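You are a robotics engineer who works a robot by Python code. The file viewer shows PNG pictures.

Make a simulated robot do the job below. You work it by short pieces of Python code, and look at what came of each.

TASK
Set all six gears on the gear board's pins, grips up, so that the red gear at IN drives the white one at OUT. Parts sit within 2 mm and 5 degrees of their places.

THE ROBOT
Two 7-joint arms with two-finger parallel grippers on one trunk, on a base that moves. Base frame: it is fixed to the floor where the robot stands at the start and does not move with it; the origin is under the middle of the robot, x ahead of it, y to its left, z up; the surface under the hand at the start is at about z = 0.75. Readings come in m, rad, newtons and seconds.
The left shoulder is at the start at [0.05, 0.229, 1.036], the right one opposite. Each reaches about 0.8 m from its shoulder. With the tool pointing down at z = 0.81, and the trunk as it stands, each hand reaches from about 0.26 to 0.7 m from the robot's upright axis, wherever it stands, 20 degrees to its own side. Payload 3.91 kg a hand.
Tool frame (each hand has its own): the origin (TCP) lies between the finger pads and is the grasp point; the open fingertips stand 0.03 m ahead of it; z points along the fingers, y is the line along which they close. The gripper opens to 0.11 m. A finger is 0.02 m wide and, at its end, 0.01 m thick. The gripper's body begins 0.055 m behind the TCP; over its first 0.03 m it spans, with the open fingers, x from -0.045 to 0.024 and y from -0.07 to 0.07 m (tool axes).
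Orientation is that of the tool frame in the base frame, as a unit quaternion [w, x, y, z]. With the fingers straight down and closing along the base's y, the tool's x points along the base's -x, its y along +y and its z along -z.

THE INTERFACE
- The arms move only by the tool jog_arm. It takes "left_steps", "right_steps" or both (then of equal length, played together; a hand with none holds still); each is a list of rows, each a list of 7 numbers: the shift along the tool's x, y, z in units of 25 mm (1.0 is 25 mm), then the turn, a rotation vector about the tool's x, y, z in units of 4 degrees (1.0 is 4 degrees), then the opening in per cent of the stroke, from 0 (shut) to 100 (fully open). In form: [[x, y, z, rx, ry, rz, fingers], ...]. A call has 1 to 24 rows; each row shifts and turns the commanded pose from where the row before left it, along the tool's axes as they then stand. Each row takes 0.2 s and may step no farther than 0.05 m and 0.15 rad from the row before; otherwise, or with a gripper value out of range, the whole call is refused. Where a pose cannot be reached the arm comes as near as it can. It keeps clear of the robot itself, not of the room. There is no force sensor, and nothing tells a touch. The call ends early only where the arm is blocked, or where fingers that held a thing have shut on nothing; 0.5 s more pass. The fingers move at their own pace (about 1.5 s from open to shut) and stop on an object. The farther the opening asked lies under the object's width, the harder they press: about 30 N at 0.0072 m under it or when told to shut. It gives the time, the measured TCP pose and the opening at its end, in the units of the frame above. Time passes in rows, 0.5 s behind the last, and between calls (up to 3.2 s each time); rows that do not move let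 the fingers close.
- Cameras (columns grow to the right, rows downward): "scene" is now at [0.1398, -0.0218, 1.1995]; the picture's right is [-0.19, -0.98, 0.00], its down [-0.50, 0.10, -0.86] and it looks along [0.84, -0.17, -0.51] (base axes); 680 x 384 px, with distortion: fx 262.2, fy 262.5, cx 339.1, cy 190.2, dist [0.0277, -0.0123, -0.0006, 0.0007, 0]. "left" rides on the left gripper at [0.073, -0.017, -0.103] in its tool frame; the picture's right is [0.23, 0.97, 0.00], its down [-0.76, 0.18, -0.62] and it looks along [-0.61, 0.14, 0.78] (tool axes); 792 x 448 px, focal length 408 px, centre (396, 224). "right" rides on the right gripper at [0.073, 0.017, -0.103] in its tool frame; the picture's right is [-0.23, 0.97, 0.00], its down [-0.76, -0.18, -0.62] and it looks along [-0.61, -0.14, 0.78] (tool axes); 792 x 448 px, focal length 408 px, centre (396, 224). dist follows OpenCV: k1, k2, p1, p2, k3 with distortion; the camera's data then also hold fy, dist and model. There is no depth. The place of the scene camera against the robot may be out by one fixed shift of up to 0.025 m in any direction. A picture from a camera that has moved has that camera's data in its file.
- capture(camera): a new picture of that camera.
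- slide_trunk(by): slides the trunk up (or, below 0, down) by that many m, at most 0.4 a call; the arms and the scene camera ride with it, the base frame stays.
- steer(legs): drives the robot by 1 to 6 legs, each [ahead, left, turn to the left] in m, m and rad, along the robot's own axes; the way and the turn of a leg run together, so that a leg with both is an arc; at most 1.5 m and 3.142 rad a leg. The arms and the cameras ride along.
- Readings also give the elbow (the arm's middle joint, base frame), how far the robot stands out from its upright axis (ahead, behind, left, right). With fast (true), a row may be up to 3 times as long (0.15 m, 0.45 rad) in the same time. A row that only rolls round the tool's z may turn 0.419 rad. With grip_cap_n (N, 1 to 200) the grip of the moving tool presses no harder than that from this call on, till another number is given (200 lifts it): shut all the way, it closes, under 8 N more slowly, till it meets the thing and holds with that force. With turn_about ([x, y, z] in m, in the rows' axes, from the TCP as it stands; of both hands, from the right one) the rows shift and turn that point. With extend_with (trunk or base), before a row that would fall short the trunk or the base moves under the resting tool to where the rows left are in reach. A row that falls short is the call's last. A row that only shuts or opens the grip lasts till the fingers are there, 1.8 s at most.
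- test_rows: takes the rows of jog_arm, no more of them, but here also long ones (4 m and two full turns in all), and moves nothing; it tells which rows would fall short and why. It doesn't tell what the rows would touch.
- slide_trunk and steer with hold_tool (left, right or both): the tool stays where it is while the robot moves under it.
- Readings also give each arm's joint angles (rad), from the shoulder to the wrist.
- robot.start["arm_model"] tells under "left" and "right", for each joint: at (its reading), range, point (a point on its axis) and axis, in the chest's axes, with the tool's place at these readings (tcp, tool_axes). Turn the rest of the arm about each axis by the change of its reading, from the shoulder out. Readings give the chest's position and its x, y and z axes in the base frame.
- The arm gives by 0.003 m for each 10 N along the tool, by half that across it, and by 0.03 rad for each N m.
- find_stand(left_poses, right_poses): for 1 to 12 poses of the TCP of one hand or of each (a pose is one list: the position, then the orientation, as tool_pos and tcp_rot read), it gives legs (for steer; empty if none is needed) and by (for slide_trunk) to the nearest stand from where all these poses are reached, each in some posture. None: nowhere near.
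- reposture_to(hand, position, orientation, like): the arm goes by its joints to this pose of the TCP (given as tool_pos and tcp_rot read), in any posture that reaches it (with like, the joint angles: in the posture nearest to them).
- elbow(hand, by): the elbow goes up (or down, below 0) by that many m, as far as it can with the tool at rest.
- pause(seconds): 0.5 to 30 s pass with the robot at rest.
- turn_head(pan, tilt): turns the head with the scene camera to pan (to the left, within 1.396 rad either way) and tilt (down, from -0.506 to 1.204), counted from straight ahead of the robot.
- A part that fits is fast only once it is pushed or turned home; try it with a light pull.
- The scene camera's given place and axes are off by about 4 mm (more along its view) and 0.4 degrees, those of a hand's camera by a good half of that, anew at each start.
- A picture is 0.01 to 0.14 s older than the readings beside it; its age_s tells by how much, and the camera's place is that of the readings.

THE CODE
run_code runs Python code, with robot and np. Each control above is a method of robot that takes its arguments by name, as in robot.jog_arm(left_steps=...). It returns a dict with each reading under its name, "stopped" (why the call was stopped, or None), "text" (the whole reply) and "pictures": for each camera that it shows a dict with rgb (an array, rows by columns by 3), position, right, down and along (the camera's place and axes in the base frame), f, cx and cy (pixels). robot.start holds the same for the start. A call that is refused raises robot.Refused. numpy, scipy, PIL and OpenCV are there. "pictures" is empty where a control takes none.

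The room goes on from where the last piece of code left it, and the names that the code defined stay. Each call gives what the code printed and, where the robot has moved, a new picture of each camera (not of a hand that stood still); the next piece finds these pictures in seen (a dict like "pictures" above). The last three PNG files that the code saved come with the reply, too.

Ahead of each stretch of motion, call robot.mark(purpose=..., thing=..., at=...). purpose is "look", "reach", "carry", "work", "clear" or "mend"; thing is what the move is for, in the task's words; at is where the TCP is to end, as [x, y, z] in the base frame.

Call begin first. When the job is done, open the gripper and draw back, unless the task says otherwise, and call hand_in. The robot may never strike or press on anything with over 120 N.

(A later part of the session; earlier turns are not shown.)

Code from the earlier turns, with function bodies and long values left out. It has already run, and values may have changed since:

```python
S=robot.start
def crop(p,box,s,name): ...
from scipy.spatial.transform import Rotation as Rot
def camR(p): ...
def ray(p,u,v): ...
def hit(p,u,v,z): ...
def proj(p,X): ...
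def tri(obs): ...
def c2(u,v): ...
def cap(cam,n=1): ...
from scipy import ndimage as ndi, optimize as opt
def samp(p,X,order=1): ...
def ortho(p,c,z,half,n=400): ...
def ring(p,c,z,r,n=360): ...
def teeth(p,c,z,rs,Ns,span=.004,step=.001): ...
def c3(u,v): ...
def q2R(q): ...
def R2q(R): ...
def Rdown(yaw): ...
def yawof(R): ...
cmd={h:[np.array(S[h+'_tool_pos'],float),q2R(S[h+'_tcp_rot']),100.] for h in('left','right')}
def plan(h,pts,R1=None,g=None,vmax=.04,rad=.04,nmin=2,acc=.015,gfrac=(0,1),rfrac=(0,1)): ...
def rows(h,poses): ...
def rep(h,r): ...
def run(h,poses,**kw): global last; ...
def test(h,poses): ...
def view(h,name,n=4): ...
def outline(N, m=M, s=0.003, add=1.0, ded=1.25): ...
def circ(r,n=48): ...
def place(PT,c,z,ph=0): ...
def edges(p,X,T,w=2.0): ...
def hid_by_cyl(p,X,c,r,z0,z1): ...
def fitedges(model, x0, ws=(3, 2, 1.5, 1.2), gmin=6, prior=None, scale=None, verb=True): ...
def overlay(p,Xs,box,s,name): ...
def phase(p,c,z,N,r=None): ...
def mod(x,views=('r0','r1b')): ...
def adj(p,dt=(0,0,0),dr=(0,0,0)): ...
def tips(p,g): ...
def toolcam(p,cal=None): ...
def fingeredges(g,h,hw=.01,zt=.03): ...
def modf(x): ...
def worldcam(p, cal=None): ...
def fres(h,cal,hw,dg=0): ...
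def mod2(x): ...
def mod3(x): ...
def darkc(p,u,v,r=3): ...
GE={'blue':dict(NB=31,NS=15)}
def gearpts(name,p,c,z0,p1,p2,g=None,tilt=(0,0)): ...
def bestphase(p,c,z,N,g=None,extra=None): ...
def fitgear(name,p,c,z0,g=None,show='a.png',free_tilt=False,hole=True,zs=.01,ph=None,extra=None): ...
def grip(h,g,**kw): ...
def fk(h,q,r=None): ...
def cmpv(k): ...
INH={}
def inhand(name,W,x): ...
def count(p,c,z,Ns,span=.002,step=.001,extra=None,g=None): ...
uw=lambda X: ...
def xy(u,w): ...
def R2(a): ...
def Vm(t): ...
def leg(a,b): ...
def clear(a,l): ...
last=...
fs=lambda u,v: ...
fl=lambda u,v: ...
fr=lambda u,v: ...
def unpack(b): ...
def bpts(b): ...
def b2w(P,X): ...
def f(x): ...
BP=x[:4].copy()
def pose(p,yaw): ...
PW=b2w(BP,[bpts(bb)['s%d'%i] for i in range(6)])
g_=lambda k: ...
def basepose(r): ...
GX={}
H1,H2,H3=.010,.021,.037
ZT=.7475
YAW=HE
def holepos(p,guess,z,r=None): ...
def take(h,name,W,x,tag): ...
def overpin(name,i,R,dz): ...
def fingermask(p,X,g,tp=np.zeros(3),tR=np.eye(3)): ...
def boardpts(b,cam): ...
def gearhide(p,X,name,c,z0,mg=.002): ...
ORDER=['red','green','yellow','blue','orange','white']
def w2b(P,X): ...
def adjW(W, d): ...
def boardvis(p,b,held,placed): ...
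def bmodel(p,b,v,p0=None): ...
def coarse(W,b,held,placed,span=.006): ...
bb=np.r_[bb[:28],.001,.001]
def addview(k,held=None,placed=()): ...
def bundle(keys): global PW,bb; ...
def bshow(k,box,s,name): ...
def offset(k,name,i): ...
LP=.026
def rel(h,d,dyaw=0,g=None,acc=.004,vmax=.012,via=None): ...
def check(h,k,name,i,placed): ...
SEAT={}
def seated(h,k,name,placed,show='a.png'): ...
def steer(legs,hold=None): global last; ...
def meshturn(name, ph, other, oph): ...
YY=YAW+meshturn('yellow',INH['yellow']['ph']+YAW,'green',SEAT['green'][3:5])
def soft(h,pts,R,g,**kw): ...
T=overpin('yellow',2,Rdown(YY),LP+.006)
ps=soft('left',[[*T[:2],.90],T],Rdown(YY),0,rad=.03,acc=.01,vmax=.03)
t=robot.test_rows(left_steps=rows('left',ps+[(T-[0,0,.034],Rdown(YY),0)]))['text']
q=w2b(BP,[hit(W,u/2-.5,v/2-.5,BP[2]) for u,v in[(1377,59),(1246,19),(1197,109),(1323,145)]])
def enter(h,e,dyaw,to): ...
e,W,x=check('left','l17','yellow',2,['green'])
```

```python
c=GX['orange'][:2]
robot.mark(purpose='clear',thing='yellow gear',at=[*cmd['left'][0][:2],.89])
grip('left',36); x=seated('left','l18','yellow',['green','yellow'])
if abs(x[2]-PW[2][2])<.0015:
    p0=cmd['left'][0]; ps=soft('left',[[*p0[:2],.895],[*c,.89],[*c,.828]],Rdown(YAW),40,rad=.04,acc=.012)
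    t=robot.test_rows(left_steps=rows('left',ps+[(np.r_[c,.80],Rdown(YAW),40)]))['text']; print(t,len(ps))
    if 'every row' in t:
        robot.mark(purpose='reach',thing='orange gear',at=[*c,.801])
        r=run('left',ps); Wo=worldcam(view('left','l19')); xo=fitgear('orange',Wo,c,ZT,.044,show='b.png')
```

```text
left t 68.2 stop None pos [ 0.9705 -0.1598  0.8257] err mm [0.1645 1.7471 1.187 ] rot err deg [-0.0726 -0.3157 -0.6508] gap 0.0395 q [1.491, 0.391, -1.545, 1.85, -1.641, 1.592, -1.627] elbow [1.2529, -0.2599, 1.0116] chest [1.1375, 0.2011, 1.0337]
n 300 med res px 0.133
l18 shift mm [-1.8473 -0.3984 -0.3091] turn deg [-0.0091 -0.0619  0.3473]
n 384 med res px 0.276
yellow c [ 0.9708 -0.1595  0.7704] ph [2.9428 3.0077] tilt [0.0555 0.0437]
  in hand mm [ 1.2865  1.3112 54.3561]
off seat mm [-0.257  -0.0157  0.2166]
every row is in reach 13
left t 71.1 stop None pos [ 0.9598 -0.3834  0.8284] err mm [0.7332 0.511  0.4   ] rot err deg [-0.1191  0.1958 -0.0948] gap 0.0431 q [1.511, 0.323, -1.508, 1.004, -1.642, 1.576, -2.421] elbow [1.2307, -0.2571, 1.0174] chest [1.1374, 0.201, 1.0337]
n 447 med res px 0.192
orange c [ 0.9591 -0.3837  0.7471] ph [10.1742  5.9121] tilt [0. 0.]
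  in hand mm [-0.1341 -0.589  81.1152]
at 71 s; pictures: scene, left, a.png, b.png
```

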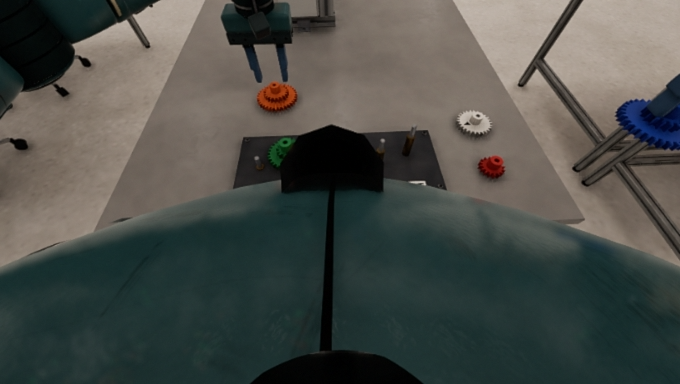

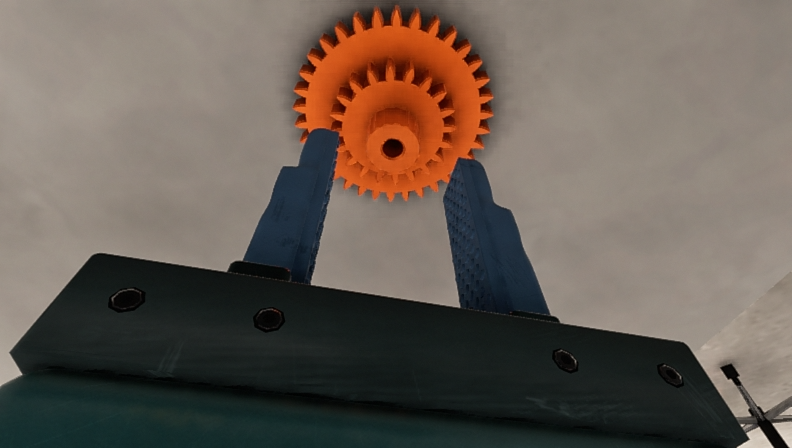

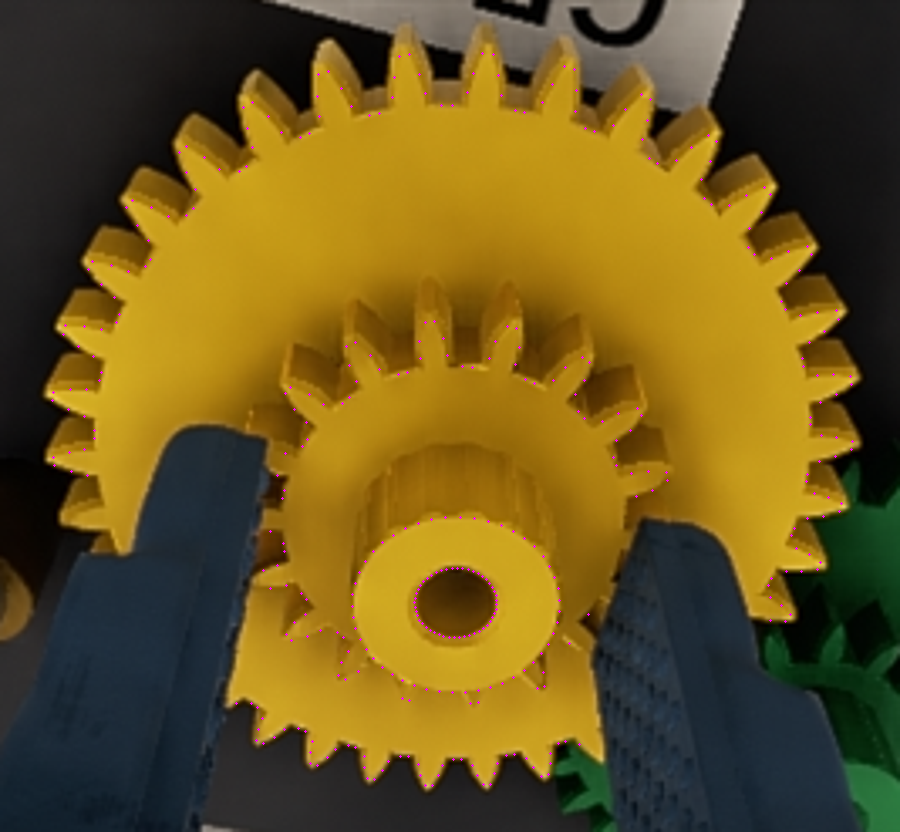

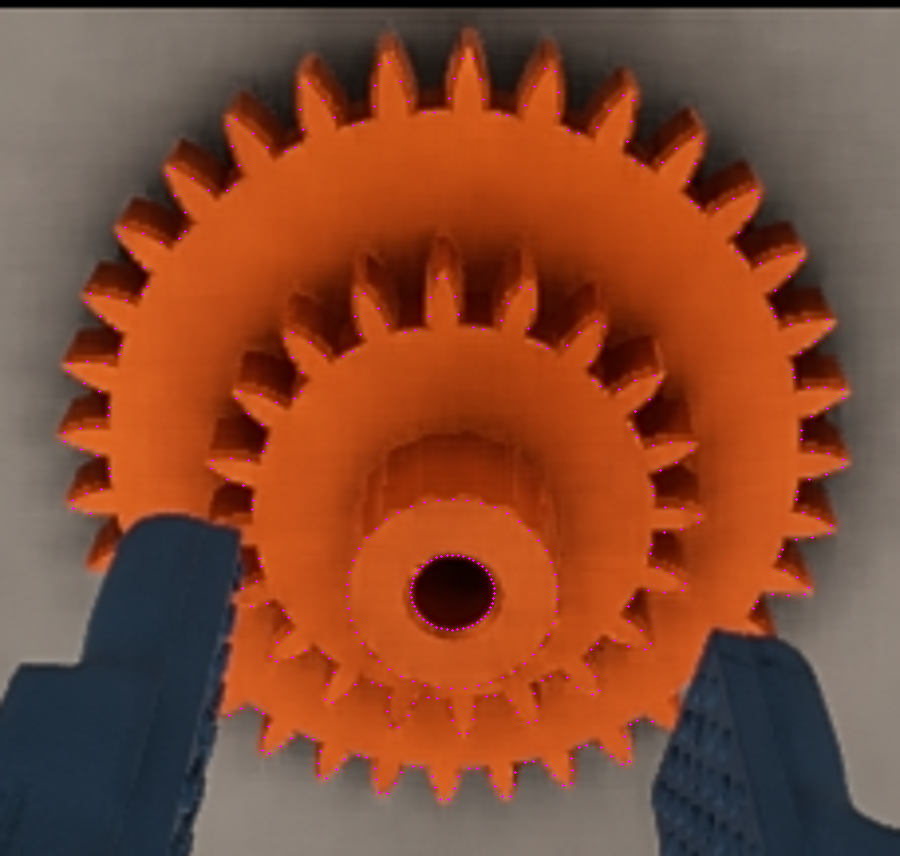

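```python
W=worldcam(view('right','r9')); c=W['ep']+W['eR']@INH['blue']['d']; x=fitgear('blue',W,c,c[2],.021,free_tilt=True,show=None); inhand('blue',W,x)
for k in('red','white'): GX[k]=fitgear(k,W,GX[k],ZT,show=None,zs=.0002)
cmd['right'][0]=(cmd['right'][0]+W['ep'])/2
def hover(h,name,other,zc,lift=True,yaw=None,bias=(0,0,0)):
    i=ORDER.index(name); yaw=YAW if yaw is None else yaw
    Y=yaw+meshturn(name,INH[name]['ph']+yaw,other,SEAT[other][3:5]); R=Rdown(Y); T=overpin(name,i,R,LP+.006)+bias; p0=cmd[h][0]
    ps=soft(h,([[*p0[:2],zc]] if lift else [])+[[*T[:2],zc],T],R,0,rad=.035,acc=.012)
    t=robot.test_rows(**{h+'_steps':rows(h,ps+[(T-[0,0,.034],R,0)])})['text']; print(t,len(ps),np.degrees(Y-YAW))
    if 'every row' not in t: return False
    robot.mark(purpose='carry',thing=name+' gear',at=[float(v) for v in overpin(name,i,R,0)])
    return not run(h,ps)['stopped']
if hover('right','blue','yellow',.915,lift=False):
    e,W,x=check('right','r10','blue',3,['green','yellow']); bshow('r10',(0,0,792,300),2,'a.png')
    cb=x[:3].copy(); xn=fitgear('yellow',W,PW[2],PW[2][2],.021,hole=False,show='b.png',ph=SEAT['yellow'][3:5],extra=lambda X:gearhide(W,X,'blue',cb,cb[2])); print((xn[:3]-PW[2])*1e3)
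    print('mesh turn',np.degrees(meshturn('blue',x[3:5],'yellow',xn[3:5])))
```

```text
n 258 med res px 0.285
blue c [0.6164 0.0978 0.8944] ph [ 1.1532 17.708 ] tilt [-0.0987 -0.0104]
  in hand mm [ 1.4696 -0.254  54.2899]
n 197 med res px 0.089
red c [ 0.6975 -0.0007  0.7475] ph [10.2557  0.    ] tilt [-0.  0.]
  in hand mm [-43.7272 119.1132 201.149 ]
n 124 med res px 0.057
white c [ 0.6591 -0.0891  0.7475] ph [ 0.9277 -0.    ] tilt [0. 0.]
  in hand mm [-139.5489  129.3823  201.3724]
right hand would fall short: row 9, 10, 11, 12, 16 (row 9: joint 1, 2 at its end (1 is at the shoulder); short by 0.009 m and 0.0 rad; another posture of the arm reaches the last pose; with extend_with the robot looks for a place from which the rows are in reach) 15 2.083346335019017
at 71 s; pictures: scene
```

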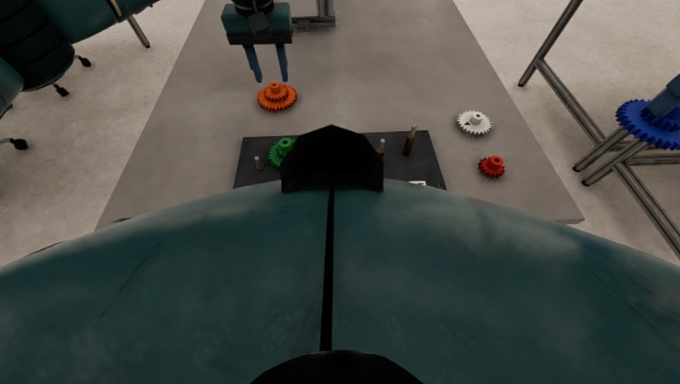

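```python
GX['white']=fitgear('white',W,hit(W,574.5,203.5,ZT+.0255),ZT,show=None,zs=.0002,hole=False)
RNG={h:np.array(S['arm_model'][h]['range']) for h in cmd}
def ik(h,p,R,like,wl=.002):
    def f(q):
        a,A=fk(h,q,last); return np.r_[a-p,.2*Rot.from_matrix(A@R.T).as_rotvec(),wl*(q-like)]
    so=opt.least_squares(f,np.clip(like,RNG[h][:,0]+.01,RNG[h][:,1]-.01),bounds=RNG[h].T); return so.x,np.linalg.norm(so.fun[:6])
def elb(h,q):
    A=S['arm_model'][h]; p=np.array(A['point'][3])
    for i in(2,1,0): p=np.array(A['point'][i])+Rot.from_rotvec(np.array(A['axis'][i])*(q[i]-A['at'][i])).apply(p-np.array(A['point'][i]))
    return p
q0=np.array(last['right_joint angles']); YB=YAW+meshturn('blue',INH['blue']['ph']+YAW,'yellow',SEAT['yellow'][3:5])
def sim(q1):
    o=[]
    for s in np.linspace(0,1,9):
        a,A=fk('right',q0+(q1-q0)*s,last); o.append([*uw(a),a[2],np.degrees(np.arccos(-A[2,2].clip(-1,1)))])
    return np.array(o).T.round(2)
for P in [np.r_[PW[3][:2],.93],np.r_[xy(.2,.13),.94]]:
  for like in [[1.5,.45,-1.5,1.8,1.6,-1.7,1.3],[1.1,.45,-1.0,1.8,1.2,-1.9,1.3],[1.9,.45,-1.8,1.8,2,-1.7,1.3]]:
    q1,er=ik('right',P,Rdown(YB),np.array(like)); print(q1.round(2),round(er,4),elb('right',q1).round(2)); print(sim(q1))
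print(ik('right',PW[0]+[0,0,.044],Rdown(YAW),np.array([1.5,0,-1.5,1.4,1.6,-1.5,1.3])))
```

```text
n 290 med res px 0.123
white c [ 0.6411 -0.0985  0.7491] ph [4.9971 0.    ] tilt [-0.  0.]
  in hand mm [-156.6408  118.3771  199.7995]
[ 1.65  0.3  -1.4   1.66  1.67 -1.76  1.3 ] 0.0 [ 0.35 -0.3   0.03]
[[-0.   -0.01  0.    0.05  0.11  0.18  0.26  0.32  0.38]
 [ 0.06  0.06  0.07  0.1   0.13  0.15  0.16  0.16  0.15]
 [ 0.95  0.92  0.89  0.87  0.86  0.87  0.89  0.91  0.93]
 [ 0.07  9.68 18.93 26.37 30.63 30.5  25.28 14.94  0.  ]]
[ 1.42  0.23 -1.11  1.66  1.45 -2.01  1.29] 0.0 [ 0.35 -0.28 -0.04]
[[-0.   -0.02 -0.01  0.03  0.09  0.16  0.23  0.31  0.38]
 [ 0.06  0.06  0.07  0.09  0.12  0.14  0.16  0.16  0.15]
 [ 0.95  0.92  0.89  0.86  0.85  0.85  0.87  0.9   0.93]
 [ 0.07  7.92 15.58 21.89 25.66 25.83 21.66 12.95  0.  ]]
[ 1.91  0.31 -1.7   1.66  1.89 -1.51  1.25] 0.0 [ 0.34 -0.3   0.1 ]
[[-0.   -0.01  0.01  0.07  0.14  0.22  0.29  0.35  0.38]
 [ 0.06  0.06  0.08  0.11  0.14  0.15  0.16  0.15  0.15]
 [ 0.95  0.92  0.89  0.88  0.88  0.89  0.91  0.92  0.93]
 [ 0.07 11.95 23.24 32.1  36.86 36.17 29.48 17.1   0.  ]]
[ 1.64  0.85 -1.34  1.95  1.72 -1.82  1.05] 0.0 [ 0.27 -0.45  0.02]
[[-0.   -0.01 -0.01  0.01  0.05  0.09  0.13  0.17  0.2 ]
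 [ 0.06  0.05  0.05  0.06  0.08  0.09  0.11  0.12  0.13]
 [ 0.95  0.93  0.92  0.9   0.89  0.89  0.9   0.92  0.94]
 [ 0.07  5.81 11.66 16.54 19.5  19.72 16.63 10.01  0.  ]]
[ 1.39  0.78 -1.02  1.95  1.61 -2.01  1.07] 0.0 [ 0.28 -0.44 -0.03]
[[-0.   -0.01 -0.01  0.01  0.04  0.08  0.12  0.16  0.2 ]
 [ 0.06  0.05  0.05  0.06  0.07  0.09  0.11  0.12  0.13]
 [ 0.95  0.93  0.92  0.9   0.89  0.89  0.9   0.92  0.94]
 [ 0.07  4.83  9.72 13.81 16.34 16.62 14.13  8.59  0.  ]]
[ 1.97  0.86 -1.73  1.95  1.86 -1.6   1.  ] 0.0 [ 0.25 -0.45  0.08]
[[-0.   -0.01 -0.    0.03  0.07  0.11  0.16  0.19  0.2 ]
 [ 0.06  0.05  0.05  0.07  0.08  0.1   0.11  0.12  0.13]
 [ 0.95  0.93  0.91  0.9   0.89  0.89  0.91  0.92  0.94]
 [ 0.07  7.51 15.02 21.17 24.69 24.6  20.35 11.97  0.  ]]
(array([ 1.4936, -0.1741, -1.6156,  1.3107,  1.5054, -1.5209,  1.4455]), np.float64(6.439551957628551e-06))
at 71 s; pictures: none, as the robot has not moved
```

```python
P=np.r_[xy(.15,.11),.955]
q1,er=ik('right',P,Rdown(YB),np.array([1.65,.9,-1.5,1.9,1.6,-1.7,1.0])); print(q1,er); print(sim(q1))
robot.mark(purpose='carry',thing='blue gear',at=[float(v) for v in overpin('blue',3,Rdown(YB),0)])
r=robot.reposture_to(hand='right',position=[float(v) for v in P],orientation=[float(v) for v in R2q(Rdown(YB))],like=[float(v) for v in q1]); last=r
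cmd['right']=[P,Rdown(YB),0]; rep('right',r); rep('left',r)
view('right','r9b'); W=addview('r9b','blue',['green','yellow']); c=W['ep']+W['eR']@INH['blue']['d']; x=fitgear('blue',W,c,c[2],.021,free_tilt=True,show=None); inhand('blue',W,x); print((W['ep']-P)*1e3)
bshow('r9b',(400,0,792,260),3,'a.png')
```

```text
[ 1.7481  1.0249 -1.4063  2.0103  1.794  -1.8147  0.9415] 5.2738916263453035e-06
[[-0.   -0.01 -0.01  0.01  0.03  0.07  0.1   0.13  0.15]
 [ 0.06  0.05  0.04  0.05  0.06  0.08  0.09  0.1   0.11]
 [ 0.95  0.94  0.93  0.91  0.91  0.91  0.92  0.93  0.95]
 [ 0.07  5.09 10.35 14.82 17.56 17.81 15.04  9.05  0.  ]]
Traceback (most recent call last):
  File "code46", line 5, in <module>
    r=robot.reposture_to(hand='right',position=[float(v) for v in P],orientation=[float(v) for v in R2q(Rdown(YB))],like=[float(v) for v in q1]); last=r
Refused: it found no way there; nothing moved
at 71 s; pictures: scene
```

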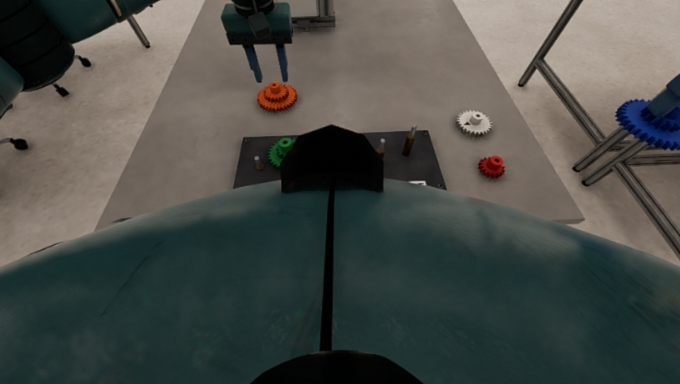

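```python
R=Rdown(YB); T=overpin('blue',3,R,LP+.006)
for zc,vm in[(.915,.025),(.90,.025)]:
    ps=soft('right',[[*T[:2],zc],T],R,0,rad=.035,acc=.012,vmax=vm)
    print(len(ps),robot.test_rows(right_steps=rows('right',ps+[(T-[0,0,.034],R,0)]))['text'])
for P in [np.r_[xy(.12,.11),.985],np.r_[xy(.06,.09),.96]]:
    q1,er=ik('right',P,R,np.array([1.65,.9,-1.5,1.9,1.6,-1.7,1.0])); print(q1,er); print(sim(q1))
```

```text
21 right hand would fall short: row 14, 15, 16, 17, 18, 22 (row 14: joint 1, 2 at its end (1 is at the shoulder); short by 0.013 m and 0.0 rad; another posture of the arm reaches the last pose; with extend_with the robot looks for a place from which the rows are in reach)
20 right hand would fall short: row 14, 15, 16, 17, 21 (row 14: joint 1, 2 at its end (1 is at the shoulder); short by 0.024 m and 0.0 rad; another posture of the arm reaches the last pose; with extend_with the robot looks for a place from which the rows are in reach)
[ 1.7984  1.0738 -1.3731  1.9523  1.8305 -1.8944  0.8531] 7.315179834238995e-06
[[-0.   -0.02 -0.02 -0.    0.02  0.05  0.08  0.1   0.12]
 [ 0.06  0.05  0.04  0.05  0.06  0.07  0.09  0.1   0.11]
 [ 0.95  0.94  0.93  0.93  0.92  0.93  0.94  0.96  0.98]
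 [ 0.07  4.83  9.89 14.22 16.9  17.17 14.51  8.73  0.  ]]
[ 1.7571  1.276  -1.3911  2.0003  1.7761 -1.8711  0.6815] 1.1936957575628953e-05
[[-0.   -0.02 -0.03 -0.02 -0.01  0.01  0.03  0.05  0.06]
 [ 0.06  0.05  0.04  0.04  0.04  0.05  0.07  0.08  0.09]
 [ 0.95  0.95  0.94  0.93  0.92  0.92  0.93  0.94  0.96]
 [ 0.07  3.1   6.57  9.71 11.8  12.22 10.51  6.43  0.  ]]
at 71 s; pictures: scene
```

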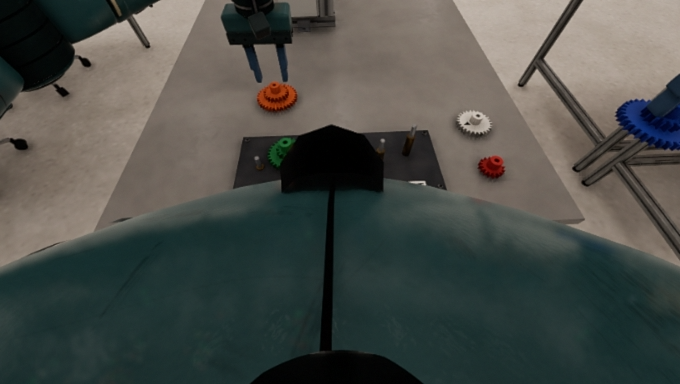

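```python
done=False
for P in [np.r_[xy(.06,.09),.96],np.r_[xy(.12,.11),.985],np.r_[xy(.02,.07),.95]]:
    q1,er=ik('right',P,R,np.array([1.65,.9,-1.5,1.9,1.6,-1.7,1.0]))
    try:
        r=robot.reposture_to(hand='right',position=[float(v) for v in P],orientation=[float(v) for v in R2q(R)],like=[float(v) for v in q1]); last=r; done=True; break
    except robot.Refused as ex: print(P,ex)
if done:
    cmd['right']=[P,R,0]; rep('right',r); rep('left',r)
    view('right','r9b'); W=addview('r9b','blue',['green','yellow']); c=W['ep']+W['eR']@INH['blue']['d']; x=fitgear('blue',W,c,c[2],.021,free_tilt=True,show=None); inhand('blue',W,x); print((W['ep']-P)*1e3)
```

```text
right t 74.8 stop None pos [0.6583 0.042  0.9593] err mm [ 0.927  -0.0871 -0.7   ] rot err deg [ 0.1936  0.1226 -0.0164] gap 0.021 q [1.681, 1.267, -1.304, 1.998, 1.761, -1.897, 0.688] elbow [0.609, 0.3229, 1.0526] chest [1.1375, 0.201, 1.0336]
left t 74.8 stop None pos [ 0.9598 -0.3834  0.8287] err mm [0.7332 0.511  0.7   ] rot err deg [-0.1191  0.1958 -0.0948] gap 0.0431 q [1.52, 0.325, -1.522, 1.004, -1.63, 1.571, -2.419] elbow [1.2291, -0.2559, 1.0187] chest [1.1375, 0.201, 1.0336]
n 109 med res px 0.112
r9b shift mm [-2.2737 -1.7147  1.0281] turn deg [ 0.0366 -0.0578  0.4174]
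n 254 med res px 0.294
blue c [0.6556 0.0417 0.9056] ph [ 5.7375 22.4182] tilt [ 0.0344 -0.0442]
  in hand mm [ 1.4299 -0.2636 54.3171]
[-2.0932 -1.9755 -0.1099]
at 75 s; pictures: scene, right
```

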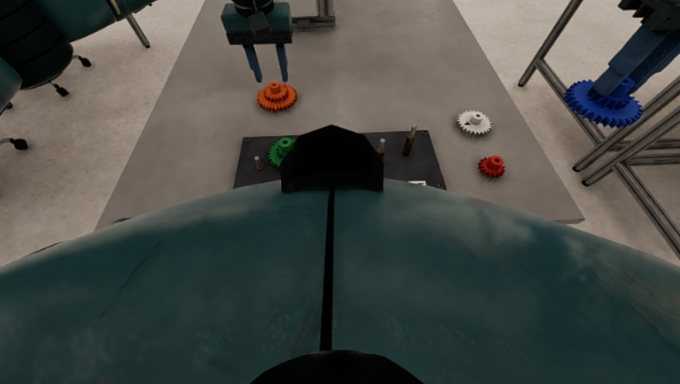

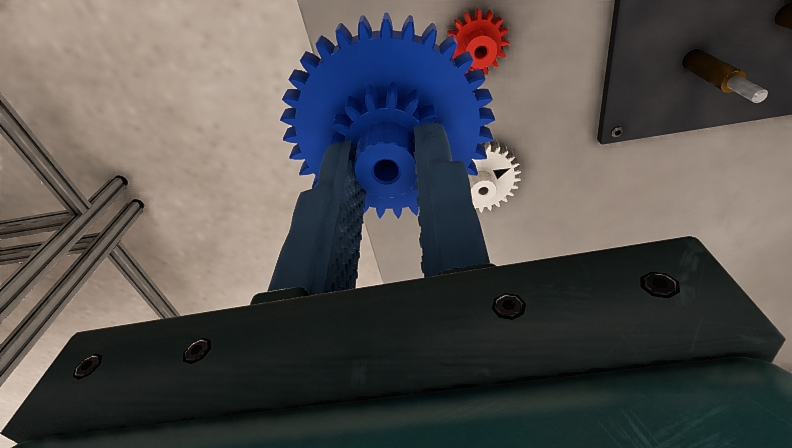

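```python
def neighbour(W,x,name,other,show='b.png',also=()):
    j=ORDER.index(other); cb=x[:3].copy()
    def ex(X):
        h=gearhide(W,X,name,cb,cb[2])
        for n in also: c=PW[ORDER.index(n)]; h|=gearhide(W,X,n,c,c[2])
        return h
    xn=fitgear(other,W,PW[j],PW[j][2],.021,hole=False,show=show,extra=ex,zs=.0002); print(' neighbour off',(xn[:3]-PW[j])*1e3,'was',np.degrees(SEAT[other][3:5]))
    t=meshturn(name,x[3:5],other,xn[3:5]); print('mesh turn',np.degrees(t),'by memory',np.degrees(meshturn(name,x[3:5],other,SEAT[other][3:5]))); return t
if hover('right','blue','yellow',.915,lift=False):
    e,W,x=check('right','r10','blue',3,['green','yellow']); bshow('r10',(0,0,792,300),2,'a.png'); mt=neighbour(W,x,'blue','yellow')
```

```text
every row is in reach 14 2.1360049938273056
right t 77.9 stop None pos [ 0.9082 -0.1628  0.8658] err mm [-1.1072 -0.9669 -1.5714] rot err deg [ 0.1936  0.1228 -0.1659] gap 0.021 q [1.576, 0.318, -1.506, 1.686, 1.585, -1.639, 1.29] elbow [0.6982, 0.0493, 1.0373] chest [1.1375, 0.201, 1.0337]
n 242 med res px 0.141
r10 shift mm [-0.3135 -1.4717  1.2078] turn deg [0.1906 0.0541 0.3864]
n 268 med res px 0.292
blue c [ 0.9078 -0.1623  0.8123] ph [ 5.6493 21.7811] tilt [0.1755 0.1669]
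  in hand mm [ 1.3016 -0.2822 54.375 ]
bore - seat mm [-1.8756 -1.8972 31.2809] tool axes [ -2.3862  -1.0589 -31.2858] tool tilt deg [-0.1736  0.3382]
n 179 med res px 0.11
yellow c [ 0.9707 -0.1594  0.7701] ph [2.703  3.1059] tilt [-0.  0.]
  in hand mm [30.3917 55.6472 96.4405]
 neighbour off [-0.3878  0.0474 -0.0437] was [2.9428 3.0077]
mesh turn -0.24425387431912246 by memory -0.18726002038565
at 78 s; pictures: scene, right, a.png, b.png
```

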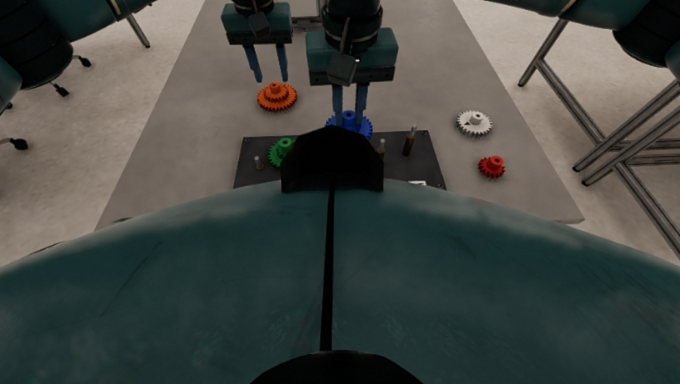

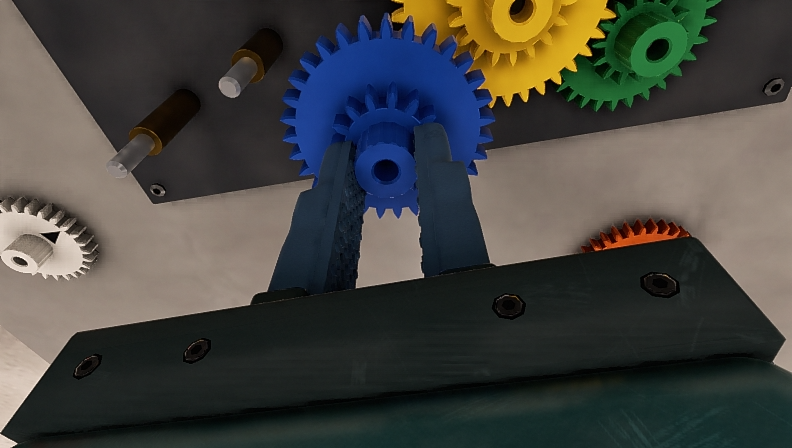

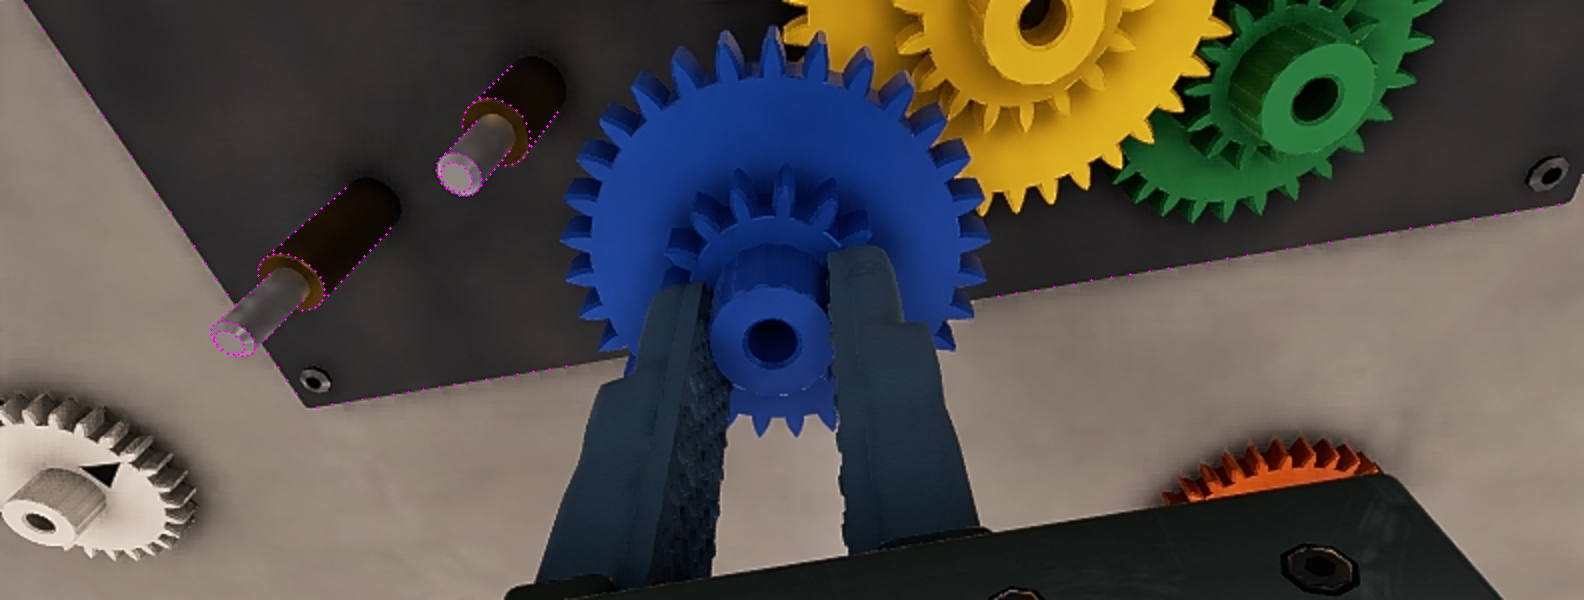

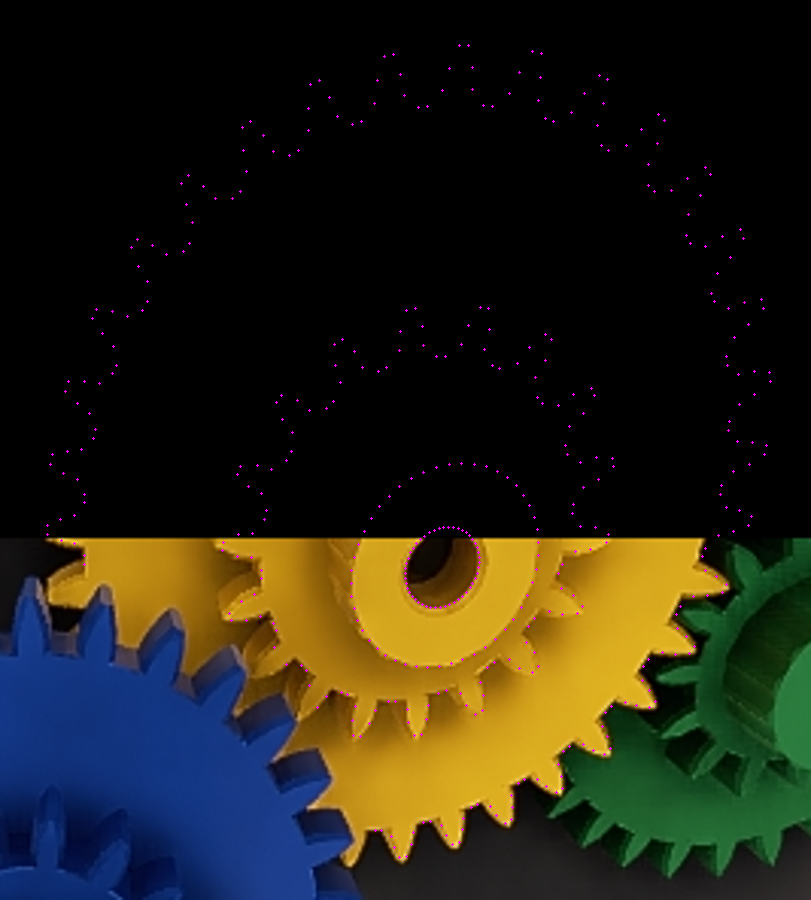

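```python
PL=['green','yellow']
rel('right',[-.85*e[0],-.85*e[1],LP+.0018-e[2]],dyaw=mt)
e,W,x=check('right','r11','blue',3,PL)
def enter(h,e,dyaw,to):
    p0,R0,g0=cmd[h]; R=Rot.from_euler('z',dyaw).as_matrix()@R0; d=-.85*e[:2]; zs=[min(e[2],max(e[2]-.003,LP+.001)),LP-.0005,LP-.003]
    while zs[-1]-.005>to+.001: zs.append(zs[-1]-.005)
    return run(h,[(p0+[*d,z-e[2]],R,0) for z in zs+[to]])
if np.linalg.norm(e[:2])<.0012:
    enter('right',e,0,.019); e,W,x=check('right','r12','blue',3,PL); mt=neighbour(W,x,'blue','yellow',None)
```

```text
right t 78.7 stop None pos [ 0.9104 -0.1594  0.8635] err mm [-0.5014  0.8205 -0.3905] rot err deg [0.097  0.0612 0.0784] gap 0.021 q [1.571, 0.321, -1.51, 1.7, 1.58, -1.634, 1.302] elbow [0.7001, 0.0498, 1.0352] chest [1.1375, 0.201, 1.0337]
n 245 med res px 0.161
r11 shift mm [-0.4342 -2.0496  0.715 ] turn deg [0.1805 0.1144 0.3752]
n 265 med res px 0.271
blue c [ 0.9093 -0.1597  0.8088] ph [ 5.6444 21.7875] tilt [0.1664 0.178 ]
  in hand mm [ 1.2465 -0.3011 54.485 ]
bore - seat mm [-0.3669  0.7385 27.7657] tool axes [  0.6171  -0.7872 -27.7599] tool tilt deg [-0.1745  0.3179]
right t 79.9 stop None pos [ 0.9108 -0.1616  0.8544] err mm [-0.4132 -0.7517 -0.7248] rot err deg [0.1938 0.1223 0.1752] gap 0.021 q [1.557, 0.318, -1.52, 1.696, 1.562, -1.623, 1.3] elbow [0.6968, 0.0491, 1.0332] chest [1.1374, 0.201, 1.0337]
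n 247 med res px 0.138
r12 shift mm [-0.4586 -1.1579  0.1757] turn deg [0.1798 0.093  0.3106]
n 262 med res px 0.255
blue c [ 0.9096 -0.1606  0.8002] ph [ 5.6837 21.8555] tilt [0.1332 0.2682]
  in hand mm [ 1.2598 -0.3008 54.4479]
bore - seat mm [-0.1141 -0.2076 19.1256] tool axes [ -0.1764  -0.1431 -19.1257] tool tilt deg [-0.2705  0.3246]
n 196 med res px 0.099
yellow c [ 0.9708 -0.1601  0.7684] ph [2.9095 2.9747] tilt [-0.  0.]
  in hand mm [27.536  55.149  85.9093]
 neighbour off [-0.2749 -0.6565 -1.7078] was [2.9428 3.0077]
mesh turn -0.20250166360902383 by memory -0.22166689980327628
at 80 s; pictures: scene, right
```

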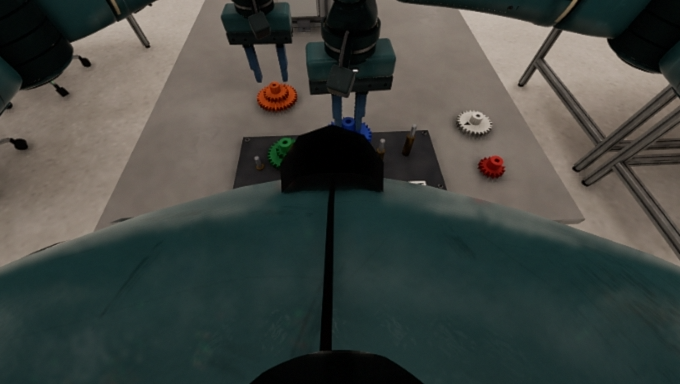

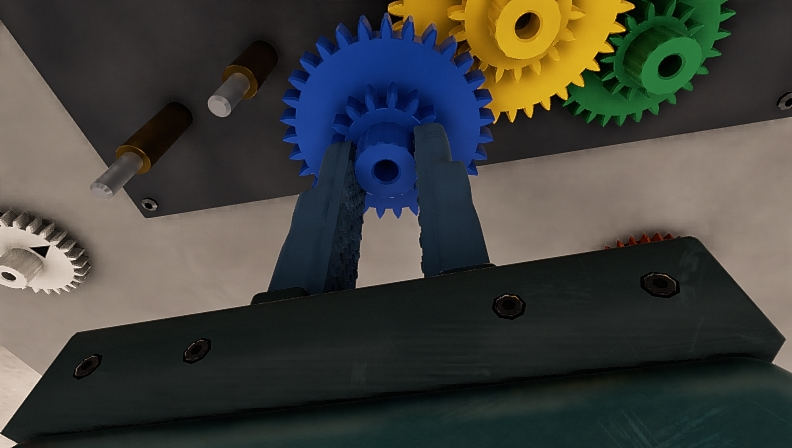

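```python
def finish(h,name,e,tag,placed,mt=0):
    i=ORDER.index(name)
    rel(h,[-e[0]*.7,-e[1]*.7,-e[2]-.0005],dyaw=mt,acc=.004,vmax=.006)
    e,W,x=check(h,tag+'a',name,i,placed)
    if e[2]<.002 and np.linalg.norm(e[:2])<.0012:
        robot.mark(purpose='clear',thing=name+' gear',at=[float(v) for v in cmd[h][0]+[0,0,.06]])
        grip(h,36); x=seated(h,tag+'b',name,placed+[name]); return x,abs(x[2]-PW[i][2])<.0015
    print('NOT DOWN'); return x,False
x,ok=finish('right','blue',e,'r13',PL,mt); print(ok)
```

```text
right t 80.9 stop None pos [ 0.9094 -0.1612  0.837 ] err mm [-1.8931 -0.497   1.5007] rot err deg [0.1691 0.3769 0.3777] gap 0.021 q [1.525, 0.316, -1.541, 1.696, 1.527, -1.599, 1.302] elbow [0.6963, 0.0511, 1.0188] chest [1.1373, 0.201, 1.0337]
n 239 med res px 0.172
r13a shift mm [-0.3752 -1.6223 -0.3535] turn deg [0.1042 0.0719 0.2743]
n 268 med res px 0.279
blue c [ 0.9093 -0.1607  0.7817] ph [ 5.6394 21.7772] tilt [-0.0008  0.3748]
  in hand mm [ 1.2407 -0.2714 54.4421]
bore - seat mm [-0.3611 -0.2649  0.6697] tool axes [-0.3926 -0.22   -0.6682] tool tilt deg [-0.4211  0.2531]
right t 81.7 stop None pos [ 0.9119 -0.1603  0.836 ] err mm [0.6069 0.403  0.5007] rot err deg [-0.061   0.097  -0.0352] gap 0.0398 q [1.524, 0.319, -1.539, 1.703, 1.525, -1.593, 1.311] elbow [0.698, 0.051, 1.0227] chest [1.1375, 0.2011, 1.0337]
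n 231 med res px 0.154
r13b shift mm [-0.9785 -0.8317  0.6954] turn deg [0.0958 0.0934 0.3516]
n 338 med res px 0.259
blue c [ 0.9092 -0.1605  0.7809] ph [ 4.7918 20.9773] tilt [ 0.1872 -0.0046]
  in hand mm [-0.1853 -1.4677 55.1012]
off seat mm [-0.5254 -0.092  -0.1529]
True
at 82 s; pictures: scene, right, a.png
```

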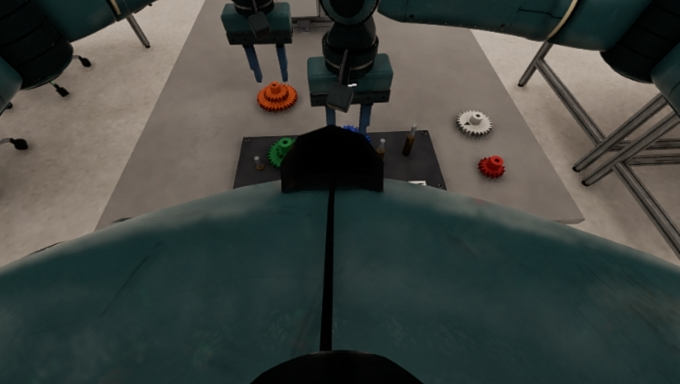

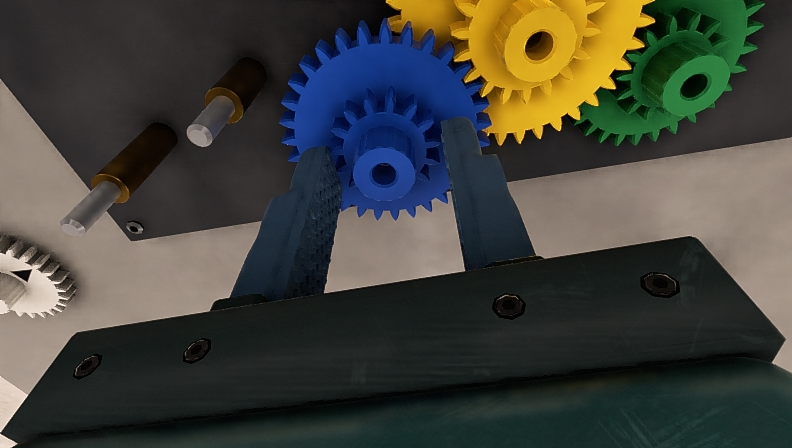

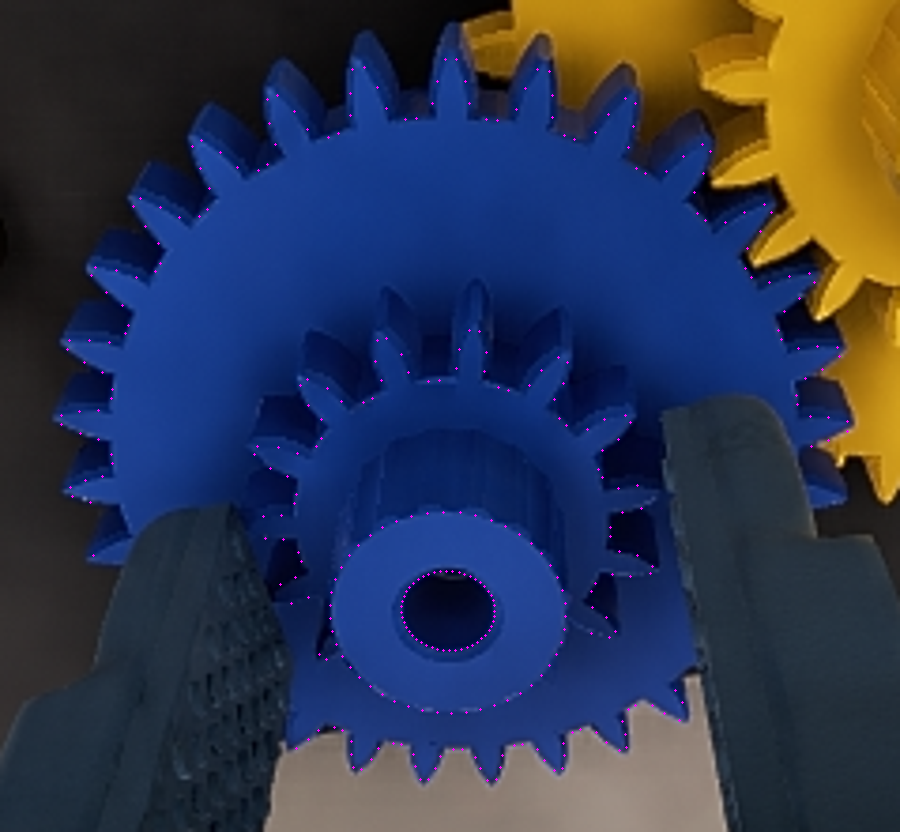

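```python
def goto(h,name,tag,zc,yaw=None,show='b.png'):
    c=GX[name][:2]; hz=GE[name].get('H',(H1,H2,H3)); p0=cmd[h][0]; R=Rdown(YAW if yaw is None else yaw)
    ps=soft(h,[[*p0[:2],zc],[*c,zc-.005],[*c,ZT+hz[2]+.044]],R,40,rad=.04,acc=.012,gfrac=(.2,1),rfrac=(.15,1))
    t=robot.test_rows(**{h+'_steps':rows(h,ps+[(np.r_[c,ZT+hz[1]+.032],R,40)])})['text']; print(t,len(ps)); assert 'every row' in t
    robot.mark(purpose='reach',thing=name+' gear',at=[float(c[0]),float(c[1]),ZT+hz[1]+.033])
    run(h,ps); W=worldcam(view(h,tag)); return W,fitgear(name,W,c,ZT,.044,show=show)
Ww,xw=goto('right','white','r14',.905)
Wo=worldcam(view('left','l20')); x=fitgear('orange',Wo,xo,ZT,.044,show=None)
if np.linalg.norm(x[:3]-xo[:3])<.002: W,x,ok=take('left','orange',Wo,x,'l21')
```

```text
every row is in reach 15
right t 85.0 stop None pos [ 0.6425 -0.0976  0.817 ] err mm [ 1.4329  0.9065 -1.    ] rot err deg [-0.0212  0.2553  0.318 ] gap 0.0431 q [1.484, 0.885, -1.529, 1.573, 1.511, -1.545, 0.641] elbow [0.6151, 0.2028, 1.0203] chest [1.1375, 0.201, 1.0332]
n 59 med res px 0.0
white c [ 0.6622 -0.0967  0.7467] ph [ 7.1512 -0.    ] tilt [0. 0.]
  in hand mm [ 9.2487 17.9119 69.7333]
n 456 med res px 0.191
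orange c [ 0.9591 -0.3837  0.747 ] ph [10.1684  5.9001] tilt [0. 0.]
  in hand mm [-0.1639 -0.5987 81.3457]
left t 86.0 stop None pos [ 0.9571 -0.3836  0.8006] err mm [-1.2922  0.2369 -0.056 ] rot err deg [ 0.      0.     -0.3502] gap 0.0399 q [1.478, 0.309, -1.538, 0.983, -1.648, 1.525, -2.431] elbow [1.2293, -0.2547, 1.0042] chest [1.1375, 0.2011, 1.0332]
n 380 med res px 0.202
orange c [ 0.9598 -0.3844  0.7472] ph [10.1072  5.931 ] tilt [0. 0.]
  in hand mm [ 0.1693  2.0677 54.0283]
left t 86.8 stop None pos [ 0.9571 -0.3836  0.8006] err mm [-1.2922  0.2369 -0.056 ] rot err deg [ 0.      0.     -0.3502] gap 0.02 q [1.478, 0.309, -1.538, 0.983, -1.648, 1.525, -2.431] elbow [1.2293, -0.2547, 1.0042] chest [1.1375, 0.2011, 1.0332]
n 326 med res px 0.274
orange c [ 0.9582 -0.3833  0.7474] ph [-0.943   5.4077] tilt [0.2456 0.1126]
  in hand mm [ 0.3676  0.2365 53.8801]
at 87 s; pictures: scene, right, left, b.png, a.png
```

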